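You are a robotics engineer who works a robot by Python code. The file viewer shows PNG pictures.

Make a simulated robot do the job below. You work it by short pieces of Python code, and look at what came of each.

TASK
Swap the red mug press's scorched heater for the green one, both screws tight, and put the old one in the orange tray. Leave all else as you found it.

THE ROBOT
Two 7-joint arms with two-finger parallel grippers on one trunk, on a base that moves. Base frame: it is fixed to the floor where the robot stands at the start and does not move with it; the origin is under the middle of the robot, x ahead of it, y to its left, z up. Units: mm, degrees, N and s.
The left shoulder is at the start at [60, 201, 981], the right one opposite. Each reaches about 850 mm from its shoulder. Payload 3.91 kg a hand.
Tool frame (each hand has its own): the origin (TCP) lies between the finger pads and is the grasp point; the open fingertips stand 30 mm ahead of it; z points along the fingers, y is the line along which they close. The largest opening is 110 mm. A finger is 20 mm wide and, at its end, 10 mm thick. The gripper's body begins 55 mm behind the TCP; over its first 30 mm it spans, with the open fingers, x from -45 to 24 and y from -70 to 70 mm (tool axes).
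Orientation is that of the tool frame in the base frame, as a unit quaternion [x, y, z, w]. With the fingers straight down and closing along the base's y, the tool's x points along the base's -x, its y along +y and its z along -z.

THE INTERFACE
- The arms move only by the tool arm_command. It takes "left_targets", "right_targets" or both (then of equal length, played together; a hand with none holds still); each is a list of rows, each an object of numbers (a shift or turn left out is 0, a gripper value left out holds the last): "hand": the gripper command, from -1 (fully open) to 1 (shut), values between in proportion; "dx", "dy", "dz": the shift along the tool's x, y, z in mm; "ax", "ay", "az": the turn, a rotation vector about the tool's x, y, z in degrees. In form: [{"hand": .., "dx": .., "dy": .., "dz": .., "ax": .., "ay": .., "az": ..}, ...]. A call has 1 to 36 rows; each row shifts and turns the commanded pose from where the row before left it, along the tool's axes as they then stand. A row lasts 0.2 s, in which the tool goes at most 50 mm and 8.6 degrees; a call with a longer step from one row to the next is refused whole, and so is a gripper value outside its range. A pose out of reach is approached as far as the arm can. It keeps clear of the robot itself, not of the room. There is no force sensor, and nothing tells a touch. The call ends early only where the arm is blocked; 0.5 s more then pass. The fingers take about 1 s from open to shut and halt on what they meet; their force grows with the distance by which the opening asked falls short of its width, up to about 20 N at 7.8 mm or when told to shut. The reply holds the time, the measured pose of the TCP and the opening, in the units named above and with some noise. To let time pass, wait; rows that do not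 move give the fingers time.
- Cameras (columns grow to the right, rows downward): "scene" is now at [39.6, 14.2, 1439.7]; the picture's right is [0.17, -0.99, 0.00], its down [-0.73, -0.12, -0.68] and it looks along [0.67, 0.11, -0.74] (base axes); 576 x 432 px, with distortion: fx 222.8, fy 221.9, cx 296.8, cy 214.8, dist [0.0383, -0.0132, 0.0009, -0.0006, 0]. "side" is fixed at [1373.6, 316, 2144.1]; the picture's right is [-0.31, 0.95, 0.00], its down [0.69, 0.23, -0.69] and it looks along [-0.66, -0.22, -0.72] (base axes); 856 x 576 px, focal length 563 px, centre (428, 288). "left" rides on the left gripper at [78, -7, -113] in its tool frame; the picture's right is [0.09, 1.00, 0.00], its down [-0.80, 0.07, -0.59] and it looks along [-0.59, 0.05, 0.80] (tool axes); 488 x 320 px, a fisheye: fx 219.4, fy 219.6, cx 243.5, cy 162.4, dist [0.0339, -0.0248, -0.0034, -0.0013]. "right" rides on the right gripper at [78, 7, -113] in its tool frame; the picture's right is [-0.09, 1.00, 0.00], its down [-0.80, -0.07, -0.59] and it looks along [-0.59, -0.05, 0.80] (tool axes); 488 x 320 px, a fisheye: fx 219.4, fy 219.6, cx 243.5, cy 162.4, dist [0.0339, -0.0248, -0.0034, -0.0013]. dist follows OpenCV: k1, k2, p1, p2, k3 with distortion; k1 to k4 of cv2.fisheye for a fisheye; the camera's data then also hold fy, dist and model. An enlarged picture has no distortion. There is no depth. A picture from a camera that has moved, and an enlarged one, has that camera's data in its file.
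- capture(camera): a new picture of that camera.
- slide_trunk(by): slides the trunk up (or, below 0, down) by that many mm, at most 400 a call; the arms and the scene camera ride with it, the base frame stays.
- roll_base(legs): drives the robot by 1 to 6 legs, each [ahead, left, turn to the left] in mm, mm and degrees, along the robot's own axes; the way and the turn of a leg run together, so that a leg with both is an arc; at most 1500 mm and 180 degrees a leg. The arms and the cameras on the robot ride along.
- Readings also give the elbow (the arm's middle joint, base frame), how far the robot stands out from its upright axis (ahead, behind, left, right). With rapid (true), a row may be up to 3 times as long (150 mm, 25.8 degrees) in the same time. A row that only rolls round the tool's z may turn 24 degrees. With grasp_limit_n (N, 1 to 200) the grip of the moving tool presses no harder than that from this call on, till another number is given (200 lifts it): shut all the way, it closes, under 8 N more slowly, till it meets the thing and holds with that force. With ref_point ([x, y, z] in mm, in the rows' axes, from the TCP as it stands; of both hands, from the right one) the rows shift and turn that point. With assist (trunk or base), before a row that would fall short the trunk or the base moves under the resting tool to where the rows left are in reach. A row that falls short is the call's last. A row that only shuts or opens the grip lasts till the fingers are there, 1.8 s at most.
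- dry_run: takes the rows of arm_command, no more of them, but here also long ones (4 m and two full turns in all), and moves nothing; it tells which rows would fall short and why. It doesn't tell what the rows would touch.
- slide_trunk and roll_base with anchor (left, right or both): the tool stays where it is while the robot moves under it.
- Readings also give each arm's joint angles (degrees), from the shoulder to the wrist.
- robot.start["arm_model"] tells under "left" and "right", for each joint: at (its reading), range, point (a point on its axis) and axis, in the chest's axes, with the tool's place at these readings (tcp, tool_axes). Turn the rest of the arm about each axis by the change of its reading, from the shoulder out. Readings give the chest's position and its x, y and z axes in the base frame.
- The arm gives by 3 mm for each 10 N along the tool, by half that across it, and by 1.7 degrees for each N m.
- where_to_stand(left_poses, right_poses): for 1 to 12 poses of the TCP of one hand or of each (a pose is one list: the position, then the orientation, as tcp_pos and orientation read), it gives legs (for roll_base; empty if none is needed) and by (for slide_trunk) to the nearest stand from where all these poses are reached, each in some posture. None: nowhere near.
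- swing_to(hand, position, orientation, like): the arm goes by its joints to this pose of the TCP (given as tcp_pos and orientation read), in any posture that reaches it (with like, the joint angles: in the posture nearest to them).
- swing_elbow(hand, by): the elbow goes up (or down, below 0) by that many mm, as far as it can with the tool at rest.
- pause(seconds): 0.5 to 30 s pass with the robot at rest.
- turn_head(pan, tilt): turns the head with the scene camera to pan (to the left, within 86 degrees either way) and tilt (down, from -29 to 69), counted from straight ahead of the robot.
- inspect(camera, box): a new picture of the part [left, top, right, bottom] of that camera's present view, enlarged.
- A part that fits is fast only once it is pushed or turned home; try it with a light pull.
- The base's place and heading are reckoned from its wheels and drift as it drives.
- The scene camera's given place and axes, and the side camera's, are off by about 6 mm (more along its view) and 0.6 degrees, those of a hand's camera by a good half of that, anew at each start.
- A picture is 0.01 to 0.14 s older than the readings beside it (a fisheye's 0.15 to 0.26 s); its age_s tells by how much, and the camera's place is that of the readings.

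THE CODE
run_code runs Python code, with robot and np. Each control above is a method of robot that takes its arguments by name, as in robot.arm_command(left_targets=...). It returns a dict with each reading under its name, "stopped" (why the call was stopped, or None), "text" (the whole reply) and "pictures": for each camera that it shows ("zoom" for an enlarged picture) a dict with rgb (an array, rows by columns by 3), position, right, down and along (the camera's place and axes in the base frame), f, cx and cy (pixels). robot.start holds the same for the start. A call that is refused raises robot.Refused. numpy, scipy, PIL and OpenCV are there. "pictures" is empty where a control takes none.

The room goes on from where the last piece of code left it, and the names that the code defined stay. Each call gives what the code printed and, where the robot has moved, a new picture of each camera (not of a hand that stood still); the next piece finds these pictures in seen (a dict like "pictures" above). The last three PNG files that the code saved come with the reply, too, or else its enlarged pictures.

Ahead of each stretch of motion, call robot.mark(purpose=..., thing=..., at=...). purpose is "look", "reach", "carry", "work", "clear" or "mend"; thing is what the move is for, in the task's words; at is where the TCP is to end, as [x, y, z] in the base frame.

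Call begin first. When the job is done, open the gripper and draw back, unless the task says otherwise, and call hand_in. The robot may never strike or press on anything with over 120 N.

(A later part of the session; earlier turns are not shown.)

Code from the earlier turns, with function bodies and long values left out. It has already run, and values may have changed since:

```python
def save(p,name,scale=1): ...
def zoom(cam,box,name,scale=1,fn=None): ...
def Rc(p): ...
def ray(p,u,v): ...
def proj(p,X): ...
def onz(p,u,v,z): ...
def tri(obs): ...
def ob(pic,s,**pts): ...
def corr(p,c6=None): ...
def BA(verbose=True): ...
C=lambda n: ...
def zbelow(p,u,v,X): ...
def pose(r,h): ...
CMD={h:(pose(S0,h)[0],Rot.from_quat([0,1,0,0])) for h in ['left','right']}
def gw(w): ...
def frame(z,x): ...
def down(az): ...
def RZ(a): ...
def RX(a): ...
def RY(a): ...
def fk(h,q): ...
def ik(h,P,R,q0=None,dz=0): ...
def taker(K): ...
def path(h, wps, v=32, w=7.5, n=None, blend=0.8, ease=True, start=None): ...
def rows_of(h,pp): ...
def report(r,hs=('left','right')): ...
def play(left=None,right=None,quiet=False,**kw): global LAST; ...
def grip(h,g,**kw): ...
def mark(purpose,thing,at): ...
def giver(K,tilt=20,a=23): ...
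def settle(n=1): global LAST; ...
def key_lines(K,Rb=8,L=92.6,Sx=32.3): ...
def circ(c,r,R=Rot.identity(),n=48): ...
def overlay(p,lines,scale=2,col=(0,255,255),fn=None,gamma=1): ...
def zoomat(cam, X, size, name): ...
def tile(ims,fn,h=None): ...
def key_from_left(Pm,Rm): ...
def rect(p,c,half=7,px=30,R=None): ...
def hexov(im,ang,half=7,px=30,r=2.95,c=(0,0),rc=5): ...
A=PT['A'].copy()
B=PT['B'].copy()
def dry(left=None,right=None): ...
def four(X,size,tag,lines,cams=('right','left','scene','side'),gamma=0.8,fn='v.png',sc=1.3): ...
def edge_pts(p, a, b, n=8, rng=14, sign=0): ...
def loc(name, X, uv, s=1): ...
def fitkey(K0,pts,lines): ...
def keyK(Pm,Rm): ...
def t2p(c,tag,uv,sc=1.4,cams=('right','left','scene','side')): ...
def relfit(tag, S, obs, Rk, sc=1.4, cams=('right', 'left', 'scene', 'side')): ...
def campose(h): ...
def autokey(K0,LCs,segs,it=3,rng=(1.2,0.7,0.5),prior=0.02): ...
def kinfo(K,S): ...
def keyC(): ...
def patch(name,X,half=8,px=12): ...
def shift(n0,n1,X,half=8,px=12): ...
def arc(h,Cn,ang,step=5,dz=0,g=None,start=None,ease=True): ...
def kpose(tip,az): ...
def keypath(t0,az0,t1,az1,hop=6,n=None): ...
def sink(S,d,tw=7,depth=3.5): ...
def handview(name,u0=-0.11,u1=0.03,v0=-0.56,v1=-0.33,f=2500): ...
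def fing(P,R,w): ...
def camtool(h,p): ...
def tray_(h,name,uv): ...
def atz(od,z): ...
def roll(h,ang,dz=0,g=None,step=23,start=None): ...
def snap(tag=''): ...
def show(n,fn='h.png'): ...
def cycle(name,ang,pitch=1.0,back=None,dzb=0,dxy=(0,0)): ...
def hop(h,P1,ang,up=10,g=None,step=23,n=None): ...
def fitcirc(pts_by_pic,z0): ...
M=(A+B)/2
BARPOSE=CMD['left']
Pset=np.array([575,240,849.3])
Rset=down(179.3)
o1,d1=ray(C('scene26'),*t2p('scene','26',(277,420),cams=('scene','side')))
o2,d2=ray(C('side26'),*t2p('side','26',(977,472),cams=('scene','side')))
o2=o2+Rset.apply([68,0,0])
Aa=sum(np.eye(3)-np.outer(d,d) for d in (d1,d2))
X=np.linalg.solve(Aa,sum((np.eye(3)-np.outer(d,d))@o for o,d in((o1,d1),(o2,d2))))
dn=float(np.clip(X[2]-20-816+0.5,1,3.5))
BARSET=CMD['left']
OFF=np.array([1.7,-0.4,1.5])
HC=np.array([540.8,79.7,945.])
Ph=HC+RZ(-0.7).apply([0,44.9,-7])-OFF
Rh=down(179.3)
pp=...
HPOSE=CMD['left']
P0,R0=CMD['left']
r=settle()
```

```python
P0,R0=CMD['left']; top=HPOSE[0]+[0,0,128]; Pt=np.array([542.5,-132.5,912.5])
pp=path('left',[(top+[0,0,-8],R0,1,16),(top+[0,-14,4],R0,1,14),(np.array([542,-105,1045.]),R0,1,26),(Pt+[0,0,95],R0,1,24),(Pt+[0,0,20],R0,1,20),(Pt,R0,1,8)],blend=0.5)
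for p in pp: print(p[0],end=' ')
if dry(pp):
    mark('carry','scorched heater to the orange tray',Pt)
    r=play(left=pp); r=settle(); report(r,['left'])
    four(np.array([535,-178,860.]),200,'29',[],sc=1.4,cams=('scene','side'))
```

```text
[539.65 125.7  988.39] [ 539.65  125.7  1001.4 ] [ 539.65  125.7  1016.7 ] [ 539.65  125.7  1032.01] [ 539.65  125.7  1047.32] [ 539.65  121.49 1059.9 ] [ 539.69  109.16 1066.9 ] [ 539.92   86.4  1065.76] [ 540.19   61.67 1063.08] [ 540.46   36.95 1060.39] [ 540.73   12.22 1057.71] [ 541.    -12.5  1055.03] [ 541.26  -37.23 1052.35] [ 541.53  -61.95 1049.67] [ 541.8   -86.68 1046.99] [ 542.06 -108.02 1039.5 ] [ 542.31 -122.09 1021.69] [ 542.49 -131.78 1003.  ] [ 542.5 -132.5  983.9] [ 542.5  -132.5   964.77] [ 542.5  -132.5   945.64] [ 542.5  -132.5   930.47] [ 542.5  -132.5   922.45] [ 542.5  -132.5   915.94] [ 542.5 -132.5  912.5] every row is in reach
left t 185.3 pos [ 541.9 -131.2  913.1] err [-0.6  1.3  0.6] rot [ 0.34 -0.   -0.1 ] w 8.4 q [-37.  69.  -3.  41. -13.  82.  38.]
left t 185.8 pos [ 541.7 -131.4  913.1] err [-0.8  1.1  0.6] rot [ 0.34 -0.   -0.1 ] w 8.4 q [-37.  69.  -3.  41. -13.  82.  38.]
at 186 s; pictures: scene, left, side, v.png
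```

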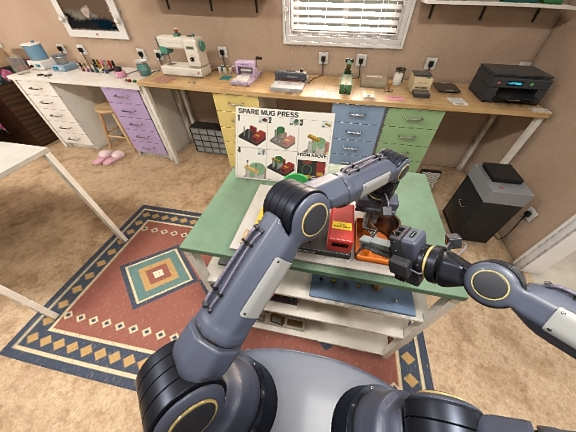

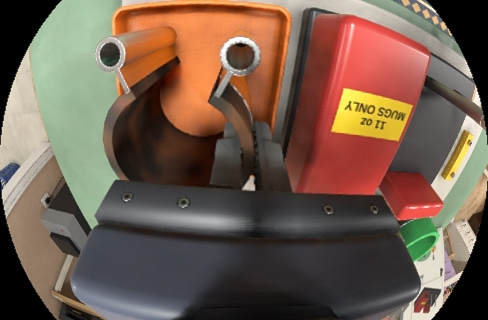

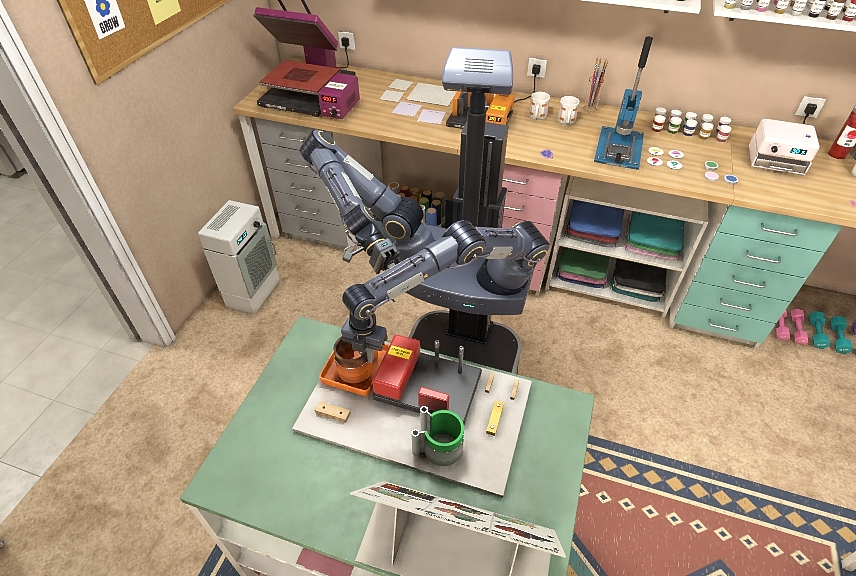

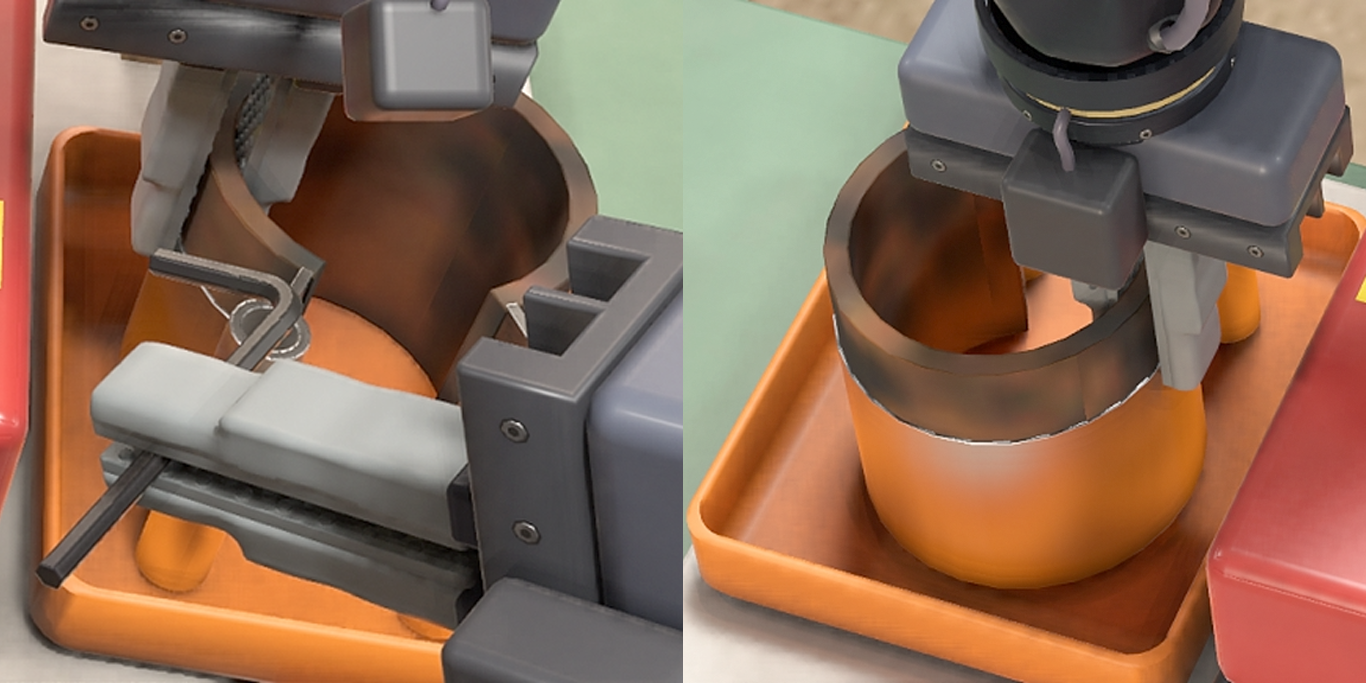

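```python
P0,R0=CMD['left']
r=play(left=[(P0+[0,0,-z],R0,1) for z in (2,3.7,4.8)])
mark('clear','scorched heater',P0+[0,0,60])
r=grip('left',gw(24))
P0,R0=CMD['left']
GC=np.array([696.7,133.0,914.]); Pg=GC+RZ(0.2).apply([-44.6,0,-7])-np.array([0.8,-0.5,0.8]); Rg=down(270.2)
pp=path('left',[(P0+[0,0,52],R0,gw(24),16),(P0+[18,45,85],RZ(14)*R0,gw(24),24),(Pg+[-6,-16,78],RZ(-6)*Rg,gw(23),26),(Pg+[0,0,48],Rg,gw(22),16)],blend=0.6)
if dry(pp):
    mark('reach','green heater',Pg)
    r=play(left=pp); r=settle(); report(r,['left'])
    four(GC+[-30,0,5],130,'30',[circ(GC,48.4),circ(GC,41.3)],sc=1.4,cams=('left','side'))
```

```text
left t 186.5 pos [ 542.8 -132.7  913.2] err [ 0.3 -0.2  5.5] rot [ 0.    0.   -0.22] w 8.4 q [-37.  69.  -3.  41. -13.  82.  38.]
left t 187.3 pos [ 542.8 -132.4  909.7] err [0.3 0.1 2. ] rot [-0.   -0.11 -0.22] w 24.6 q [-37.  69.  -3.  42. -13.  81.  38.]
every row is in reach
left t 192.1 pos [653.3 133.7 956.2] err [2.   0.36 2.  ] rot [-0.24  0.08 -0.2 ] w 23.5 q [-16.  64. -19.  28.  -3.  92.  97.]
left t 192.6 pos [653.2 133.6 956.4] err [1.9  0.26 2.2 ] rot [-0.24  0.08 -0.2 ] w 23.5 q [-16.  64. -19.  28.  -3.  92.  97.]
at 193 s; pictures: scene, left, side, v.png
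```

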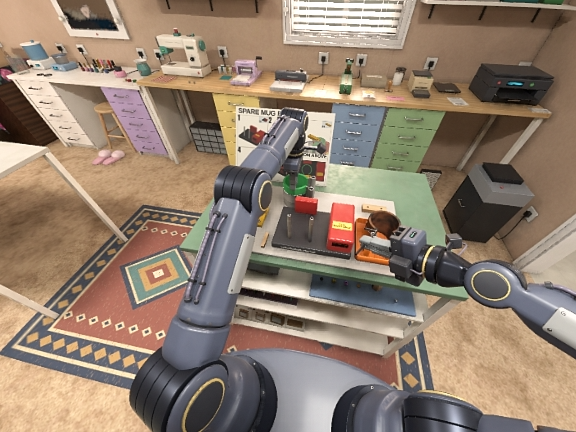

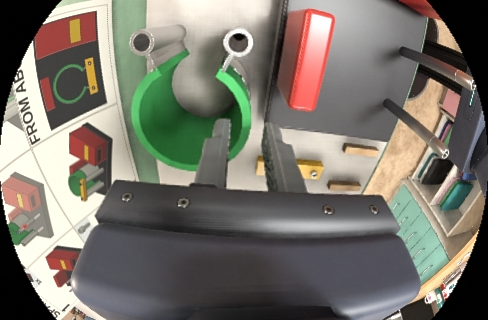

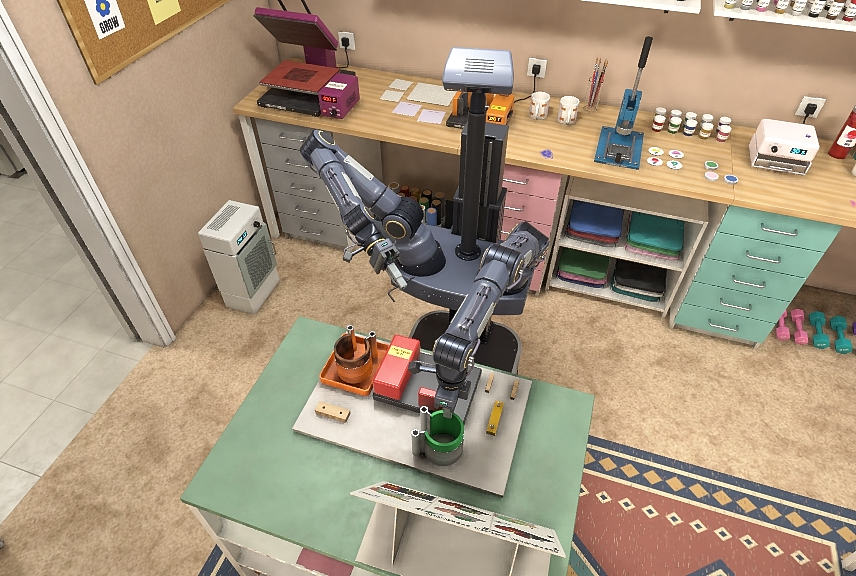

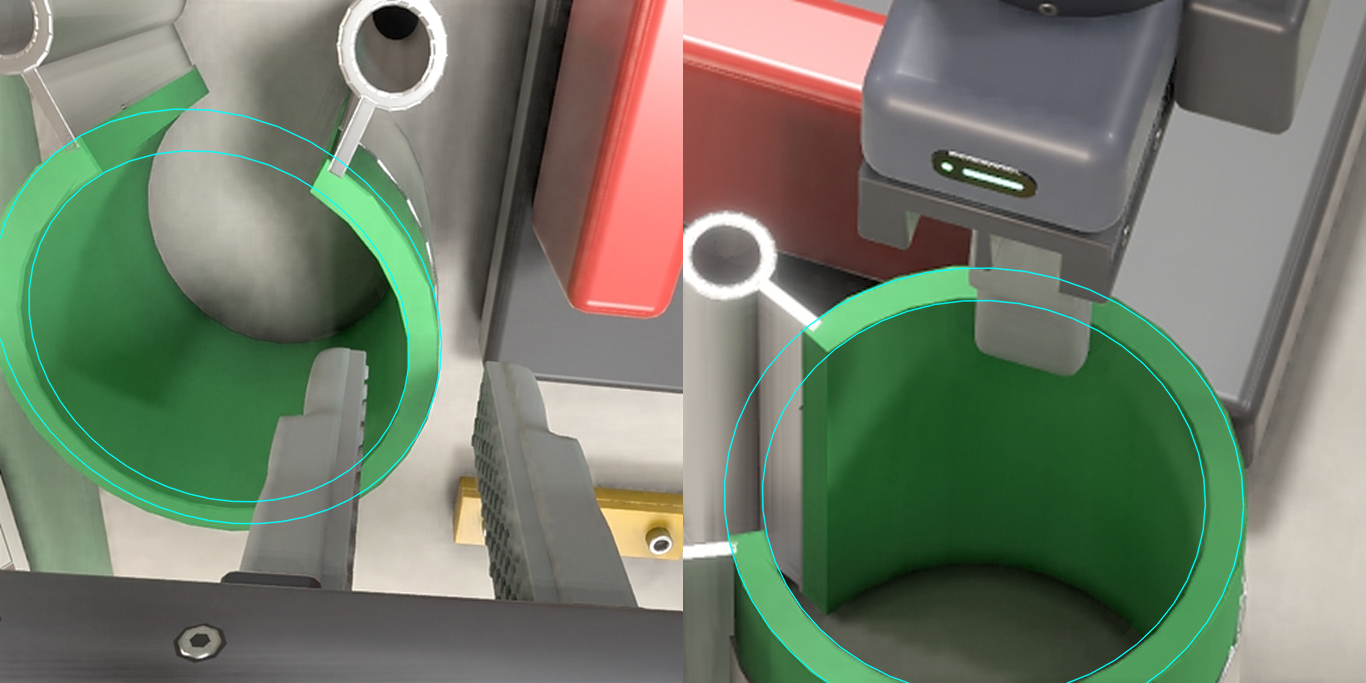

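```python
Pg2=Pg+[-0.6,0,0.3]
mark('reach','green heater',Pg2)
r=play(left=path('left',[(Pg2,Rg,gw(19))],v=14),quiet=True)
r=grip('left',1.0); GPOSE=CMD['left']
P0,R0=CMD['left']; Pa=HPOSE[0]+[0,0,121]; Ra=HPOSE[1]
pp=path('left',[(P0+[0,0,25],R0,1,12),(P0+[-12,0,108],R0,1,22),(np.array([598,135,1060.]),RZ(-25)*R0,1,22),(Pa+[12,2,6],RZ(8)*Ra,1,20),(Pa,Ra,1,8)],w=6.5,blend=0.6)
if dry(pp) and 6<r['left_grip_width']<10:
    mark('carry','green heater to the posts',Pa)
    r=play(left=pp); r=settle(); report(r,['left'])
    four(np.array([482,80,1000.]),150,'31',[],sc=1.4)
```

```text
left t 194.7 pos [650.2 131.3 907.8] err [-0.5  -2.04  1.3 ] rot [ 0.08 -0.08 -0.2 ] w 7.9 q [-15.  64. -16.  37.  -5.  83.  98.]
every row is in reach
left t 199.7 pos [ 541.   124.5 1057.8] err [ 1.35 -1.2   0.3 ] rot [ 0.23 -0.   -0.1 ] w 7.9 q [-20.  38.  -3.  58. -17.  91.  18.]
left t 200.2 pos [ 541.   124.5 1057.9] err [ 1.35 -1.2   0.4 ] rot [ 0.11 -0.   -0.1 ] w 7.9 q [-20.  38.  -3.  58. -17.  91.  18.]
at 200 s; pictures: scene, left, side, v.png
```

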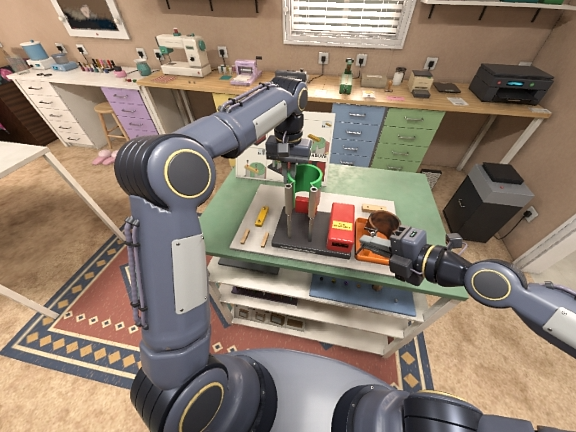

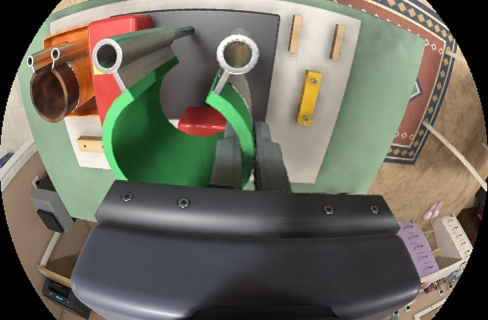

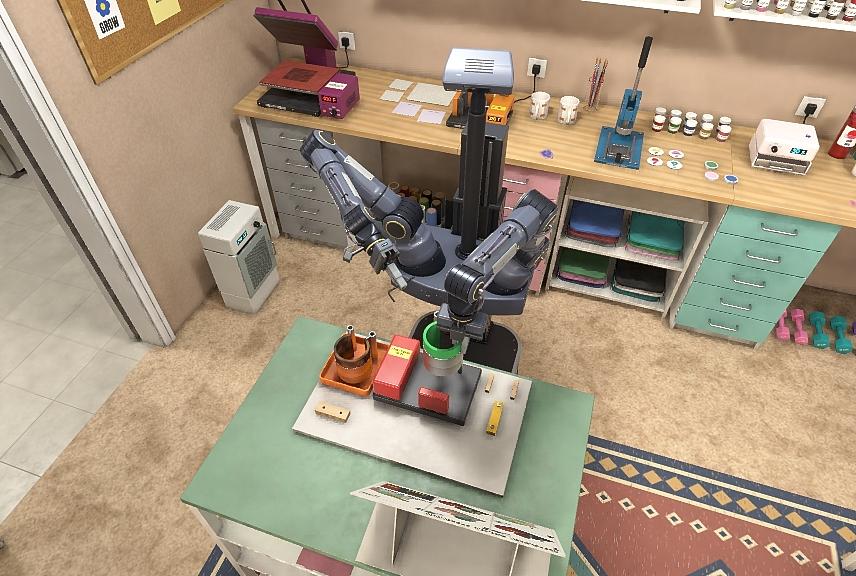

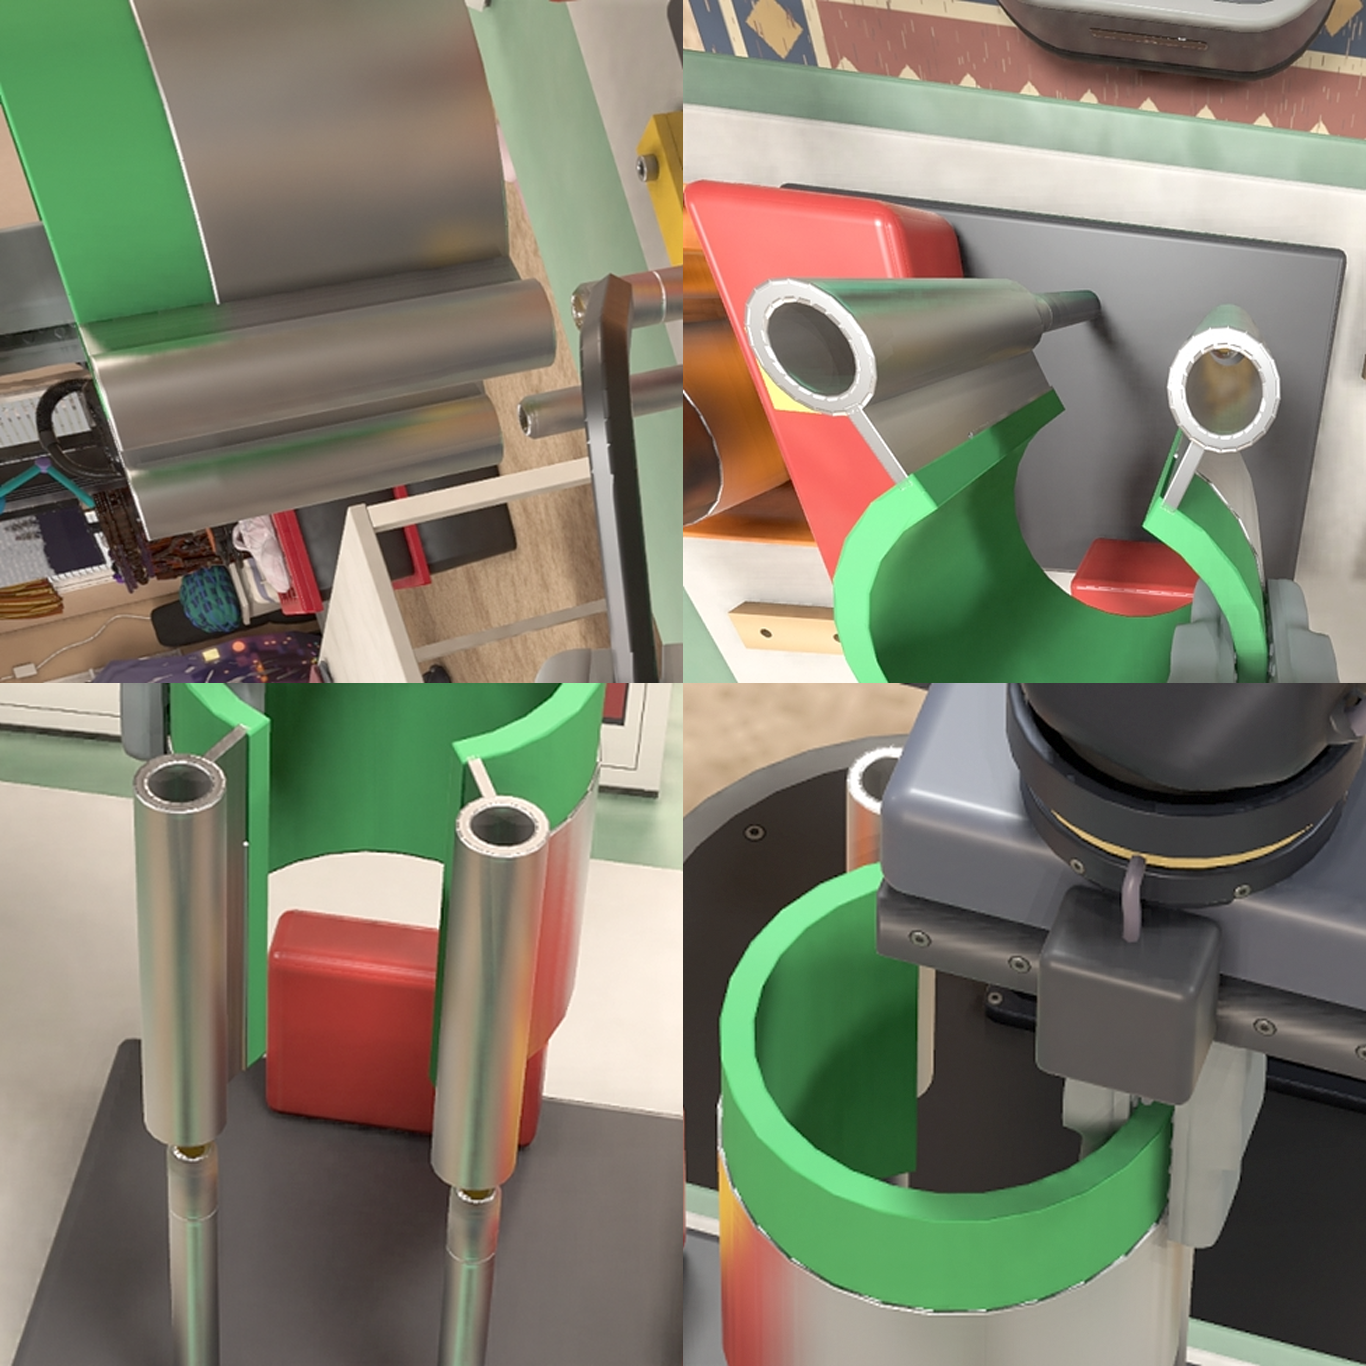

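```python
PAo=A+[0,0,-12];PBo=B+[0,0,-12.3]
ls=[circ(PAo,5),circ(PBo,5),circ(PAo+[0,0,10],9),circ(PBo+[0,0,10],9)]
zoomat('scene',M+[0,0,-12],76,'sS'); zoomat('right',M+[0,0,-4],70,'rS')
overlay('sS',[],2,fn='a.png'); overlay('rS',[],2,fn='b.png')
```

```text
at 200 s; pictures: a.png, b.png
```

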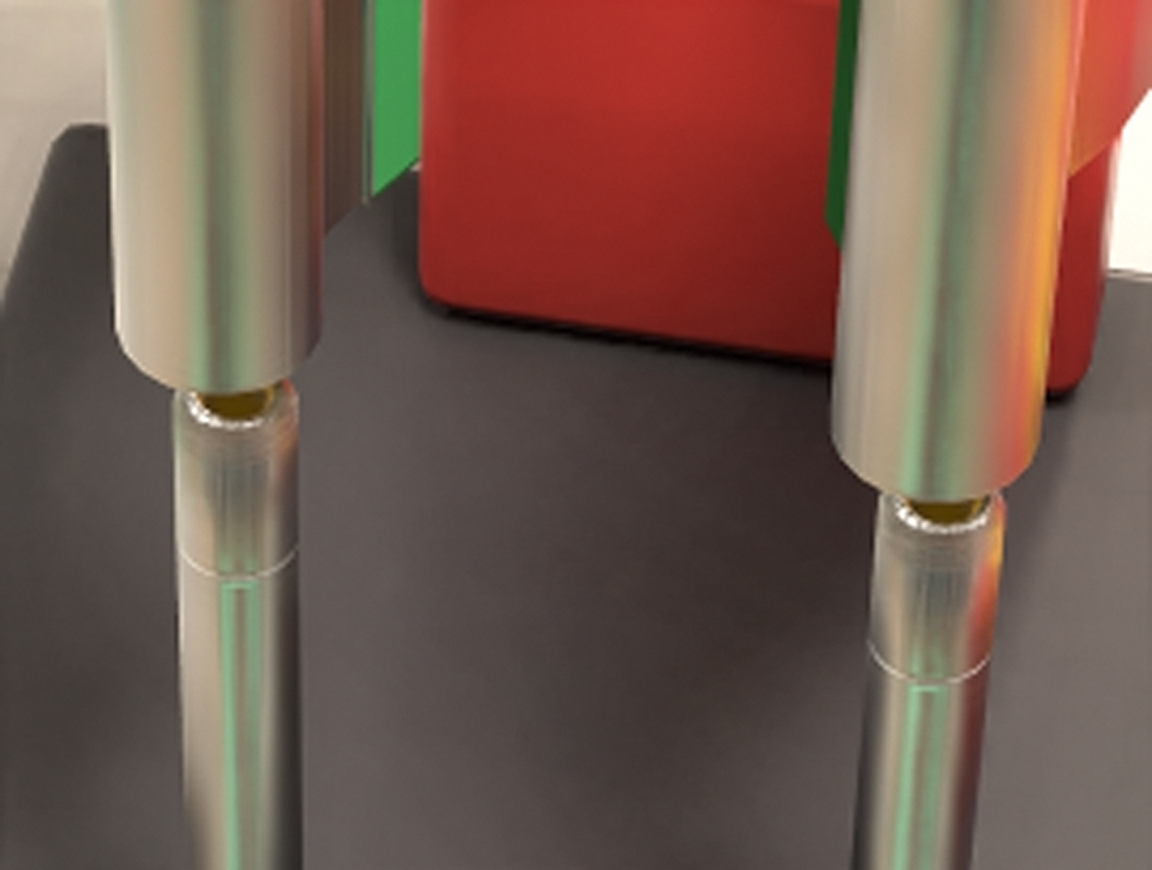

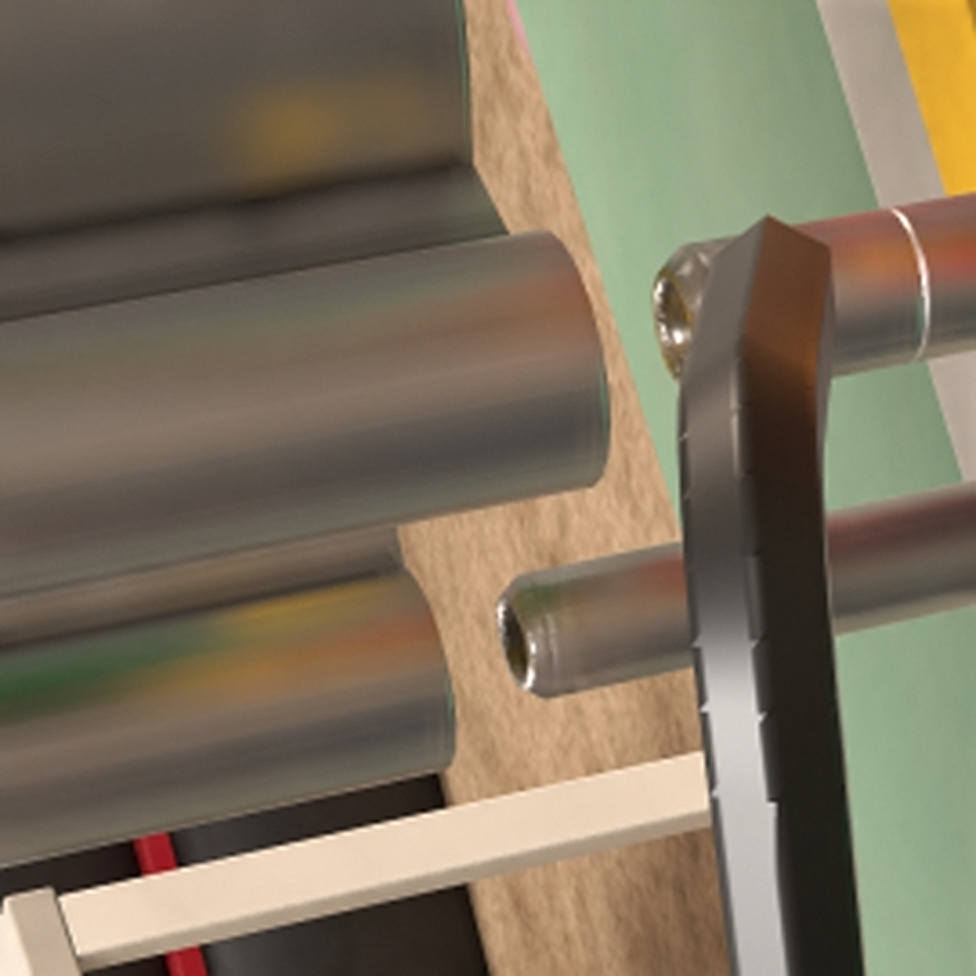

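```python
def axis2(v1,v2):
    ns=[]
    for n,s,a,b in (v1,v2):
        o,d1=ray(C(n),a[0]/s,a[1]/s);_,d2=ray(C(n),b[0]/s,b[1]/s);nn=np.cross(d1,d2);nn/=np.linalg.norm(nn);ns.append((nn,nn@o))
    def at(z): return np.linalg.solve(np.array([ns[0][0][:2],ns[1][0][:2]]),[ns[0][1]-ns[0][0][2]*z,ns[1][1]-ns[1][0][2]*z])
    return at
pA=axis2(('sS',2,(234.5,400),(243,860)),('rS',2,(540,634),(970,548)));pB=axis2(('sS',2,(941.5,510),(912,860)),('rS',2,(900,286),(700,327)))
sA=axis2(('sS',2,(219,320),(215,0)),('rS',2,(390,673.5),(0,757)));sB=axis2(('sS',2,(937,430),(972.5,0)),('rS',2,(540,364),(0,461.5)))
for nm,p_,s_ in (('A',pA,sA),('B',pB,sB)):
    print(nm,'post',p_(955),'sleeve',s_(964),'diff',s_(964)-p_(955),'lean post',(p_(955)-p_(855))*.573,'sleeve',(s_(1064)-s_(964))*.573)
tA=tri([(C('scene31'),*t2p('scene','31',(179,781))),(C('left31'),*t2p('left','31',(1224,388)))]);tB=tri([(C('scene31'),*t2p('scene','31',(502,825))),(C('left31'),*t2p('left','31',(811,347)))]);print(tA,tB)
# sleeves in the hand frame, old heater against green
for n,s,pts in (('left28',None,[(1198,360),(895,329)]),('left31',None,[(1224,388),(811,347)])):
    print(n,[atz(tray_('left',n,t2p('left',n[-2:],uv)),-8) for uv in pts])
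```

```text
A post [479.92 114.41] sleeve [479.59 115.66] diff [-0.33  1.25] lean post [ 0.59 -0.07] sleeve [-0.28 -0.59]
B post [478.69  46.39] sleeve [478.57  47.42] diff [-0.13  1.04] lean post [-0.89 -0.03] sleeve [0.43 0.07]
(array([ 479.75,  115.31, 1065.55]), array([0.07, 0.07])) (array([ 479.02,   47.33, 1065.2 ]), array([0.16, 0.16]))
left28 [array([ 60.02, -11.33,  -8.  ]), array([ 59.99, -77.49,  -8.  ])]
left31 [array([ 61.54, -11.42,  -8.  ]), array([ 61.26, -78.48,  -8.  ])]
at 200 s; pictures: none, as the robot has not moved
```

```python
P0,R0=CMD['left']; P1=P0+[0.2,-1.25,0]
mark('carry','green heater onto the posts',P1+[0,0,-119])
r=play(left=[(P1+[0,0,-z],R0,1) for z in (1.5,4,6.5,9,11.5,14.5,18,21)]); r=settle(); report(r,['left'])
four(np.array([482,80,965.]),110,'32',[],sc=1.4,cams=('right','scene'))
```

```text
left t 202.4 pos [ 541.8  124.7 1038.8] err [1.95 0.25 2.3 ] rot [ 0.23 -0.    0.01] w 7.9 q [-20.  38.  -3.  61. -17.  88.  18.]
left t 202.9 pos [ 541.9  124.6 1039. ] err [2.05 0.15 2.5 ] rot [-0.   -0.11 -0.1 ] w 7.9 q [-20.  38.  -3.  61. -17.  88.  18.]
at 203 s; pictures: scene, left, side, v.png
```

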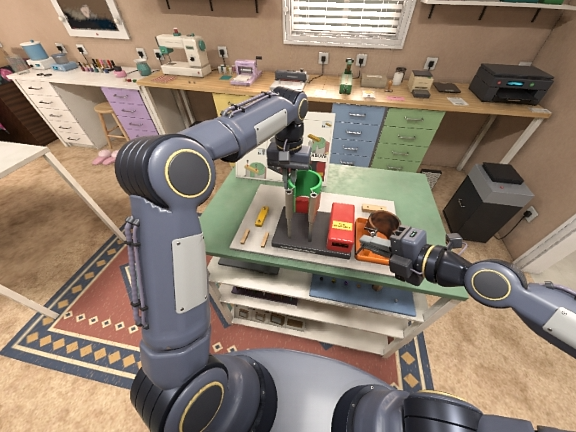

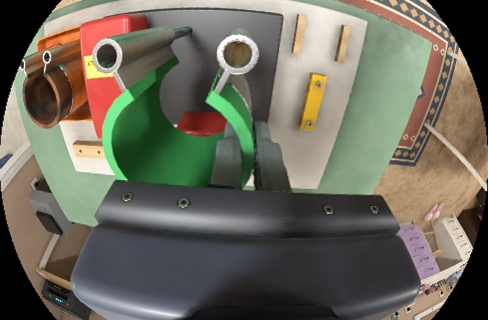

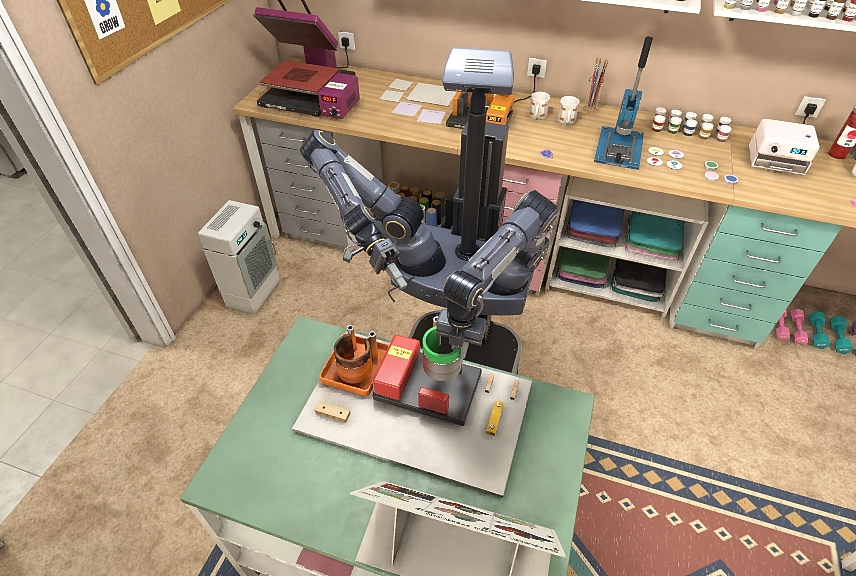

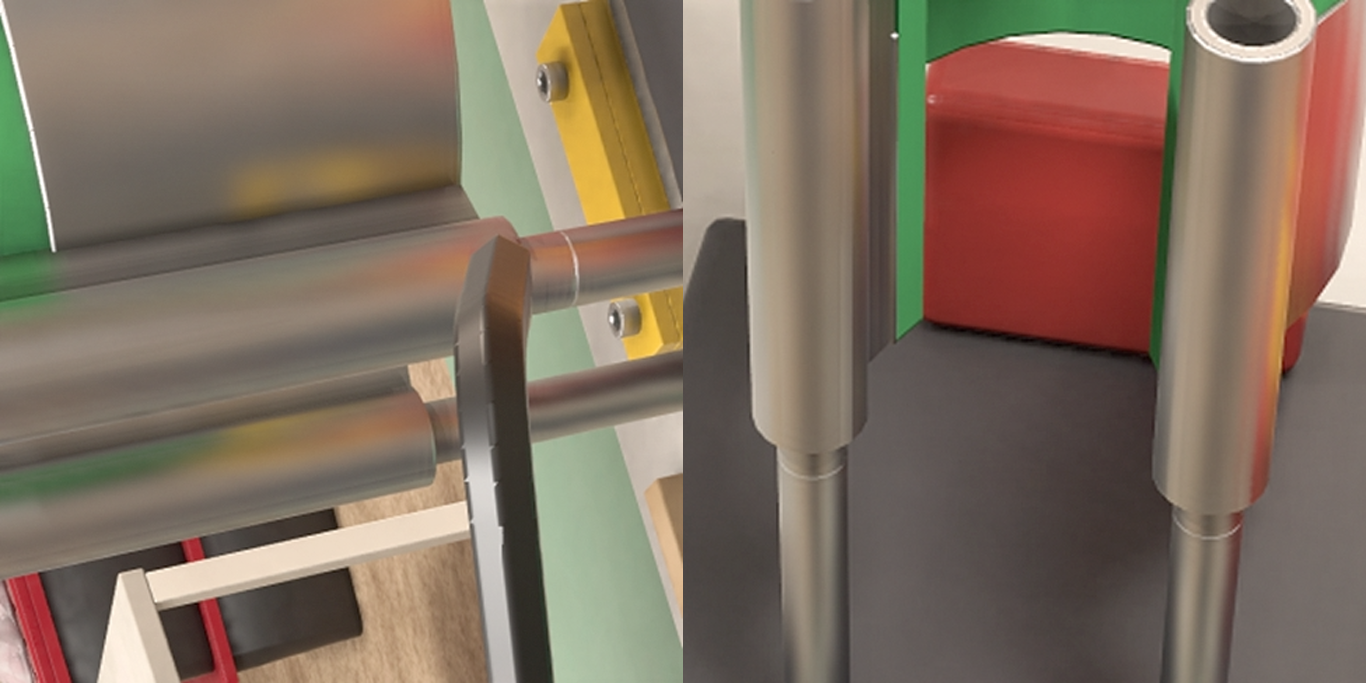

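```python
P0,R0=CMD['left']; P1=np.array([P0[0],P0[1],935.5])
mark('carry','green heater onto the posts',P1)
r=play(left=path('left',[(P1+[0,0,12],R0,1,12),(P1,R0,1,4)])); r=settle(); report(r,['left'])
four(np.array([490,80,900.]),150,'33',[],sc=1.4)
zoom('left',[80,20,270,110],'posts2',2)
```

```text
left t 205.5 pos [542.4 123.8 937.7] err [ 2.55 -0.65  2.2 ] rot [-0.12 -0.11 -0.1 ] w 7.9 q [-17.  42.  -4.  73. -18.  71.  20.]
left t 206.0 pos [542.5 123.6 937.7] err [ 2.65 -0.85  2.2 ] rot [-0.   -0.11 -0.1 ] w 7.8 q [-17.  42.  -4.  73. -18.  71.  20.]
at 206 s; pictures: scene, left, side, v.png, posts2.png
```

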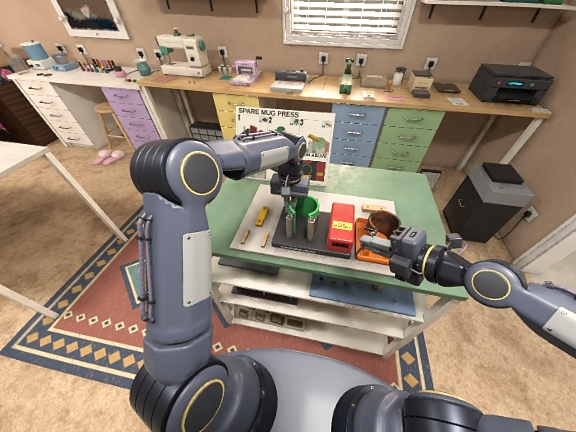

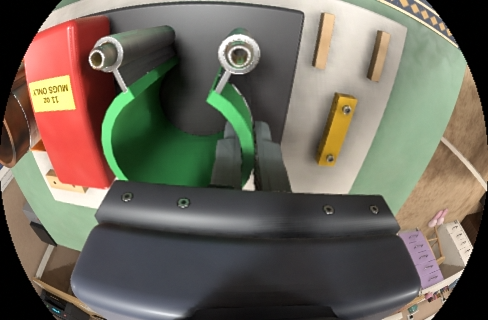

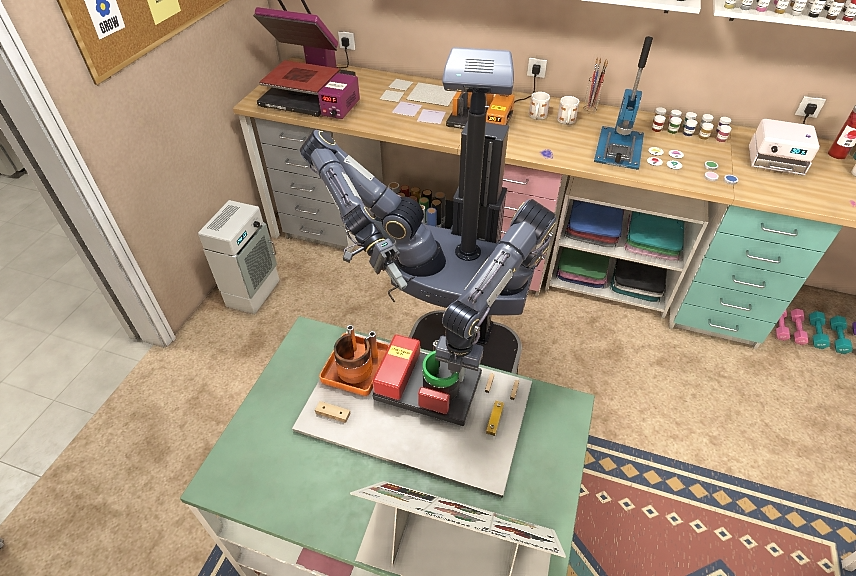

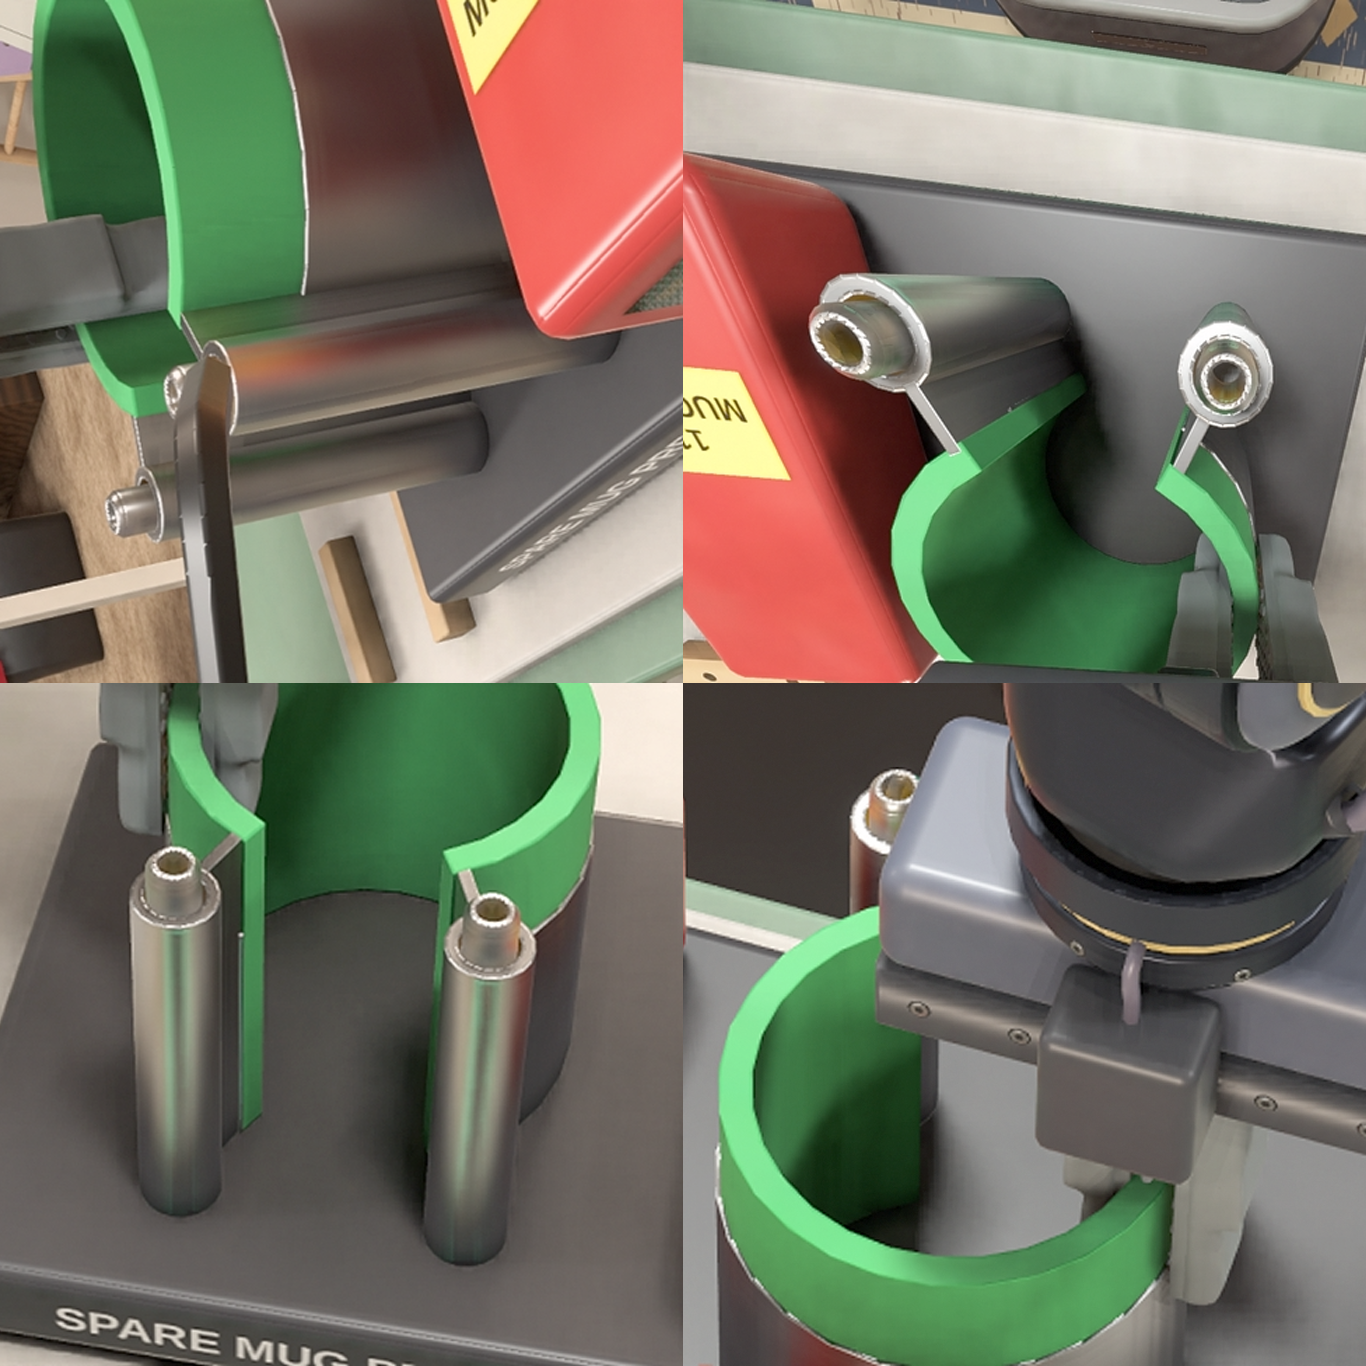

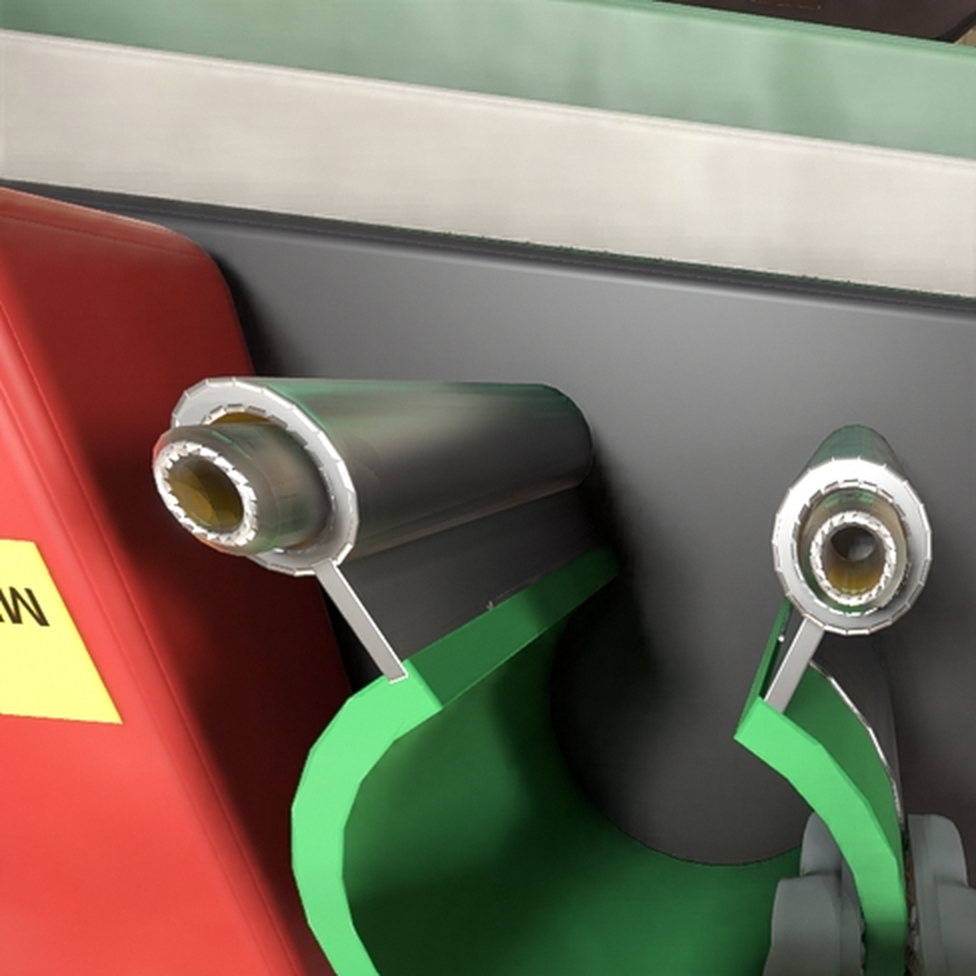

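```python
P0,R0=CMD['left']
mark('clear','green heater',P0+[0,0,50])
r=grip('left',gw(24),quiet=True)
Ps,Rs=BARSET
pp=path('left',[(P0+[0,0,52],R0,gw(24),16),(P0+[12,50,62],R0,gw(32),24),(Ps+[-3,-10,85],Rs,gw(38),26),(Ps+[0,0,28],Rs,gw(38),20),(Ps+[0,0,0.3],Rs,gw(36),10)],blend=0.6)
mark('reach','yellow bar',Ps)
r=play(left=pp); r=settle(); report(r,['left'])
four(Ps+[0,0,-25],110,'34',[],sc=1.4,cams=('left','scene'))
```

```text
left t 210.9 pos [576.6 239.7 848.7] err [ 1.6  -0.3   0.61] rot [-0.11  0.12 -0.1 ] w 36.9 q [ -2.  48.  -6.  70. -18.  63.   6.]
left t 211.4 pos [576.5 239.5 849. ] err [ 1.5  -0.5   0.91] rot [-0.11  0.12 -0.1 ] w 36.9 q [ -2.  48.  -6.  70. -18.  63.   6.]
at 211 s; pictures: scene, left, side, v.png
```

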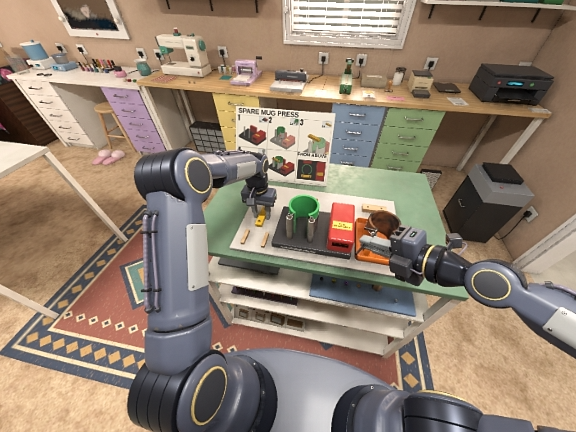

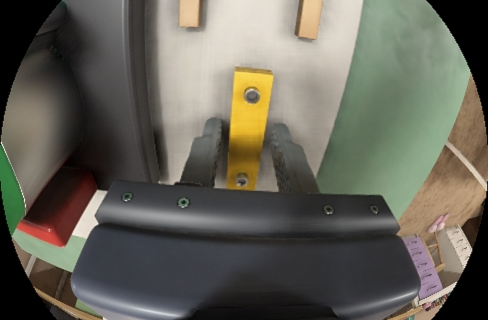

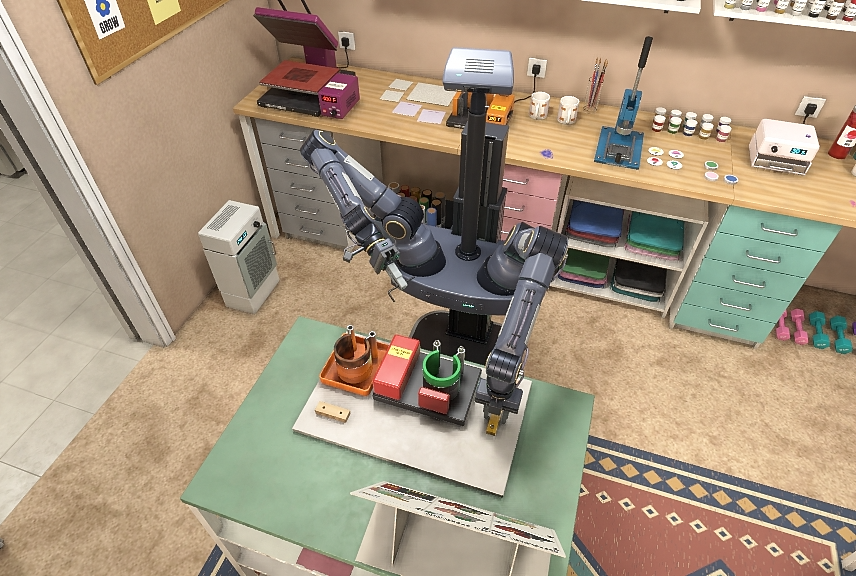

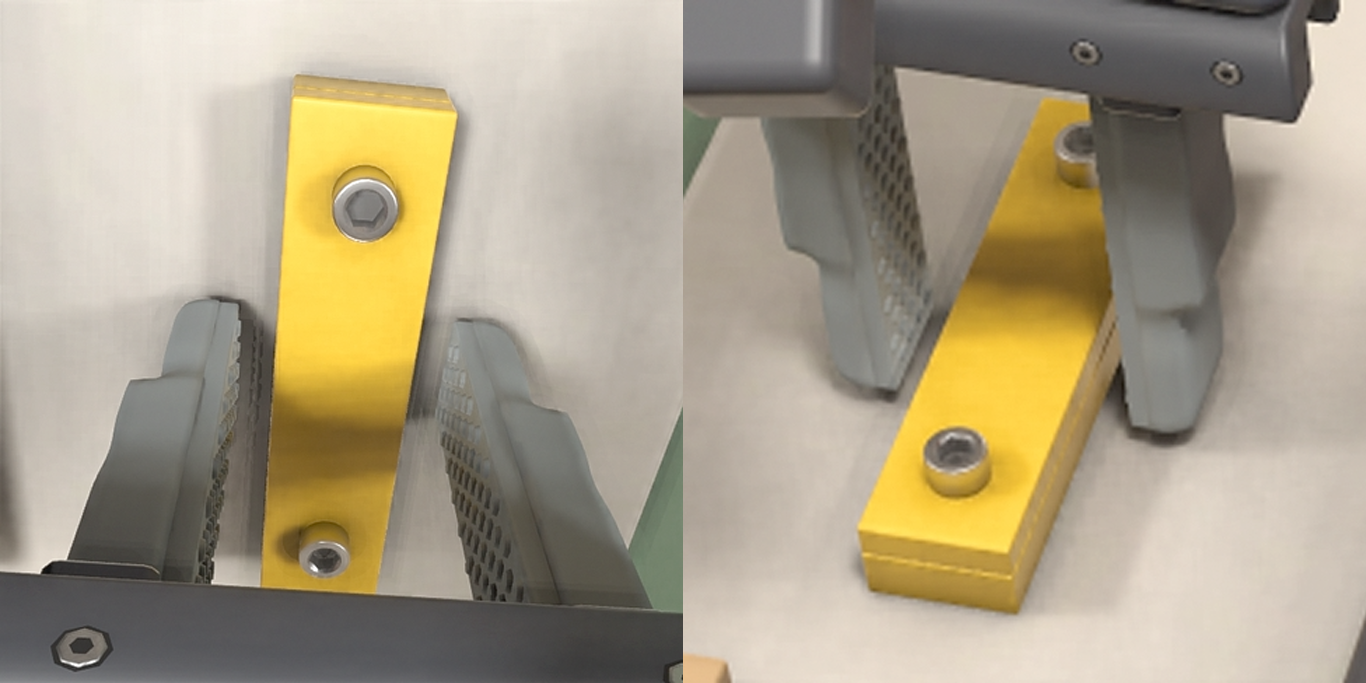

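```python
r=grip('left',1.0)
P0,R0=CMD['left']; Pb,Rb=BARPOSE; Pa=Pb+[0,0,13]
pp=path('left',[(P0+[0,0,25],R0,1,12),(P0+[-8,-12,135],RZ(12)*R0,1,26),(Pa+[10,25,14],RZ(-10)*Rb,1,22),(Pa+[0,0,6],Rb,1,12),(Pa,Rb,1,6)],w=7,blend=0.6)
mark('carry','yellow bar onto the posts',Pb)
r=play(left=pp); r=settle(); report(r,['left'])
four(M+[0,0,0],80,'35',[circ(A+[0,0,13],5),circ(B+[0,0,13],5)],sc=1.4)
```

```text
left t 212.2 pos [577.  239.5 848.6] err [ 2.   -0.5   0.51] rot [-0.11  0.   -0.1 ] w 23.6 q [ -2.  48.  -6.  70. -18.  63.   6.]
left t 216.8 pos [478.1  80.6 993.9] err [-0.02 -0.04  1.6 ] rot [-0.08  0.08 -0.27] w 23.6 q [-37.  34. -22.  81.  -7.  74. 110.]
left t 217.3 pos [478.   80.6 993.9] err [-0.12 -0.04  1.6 ] rot [-0.08  0.08 -0.43] w 23.6 q [-37.  34. -22.  81.  -7.  74. 110.]
at 217 s; pictures: scene, left, side, v.png
```

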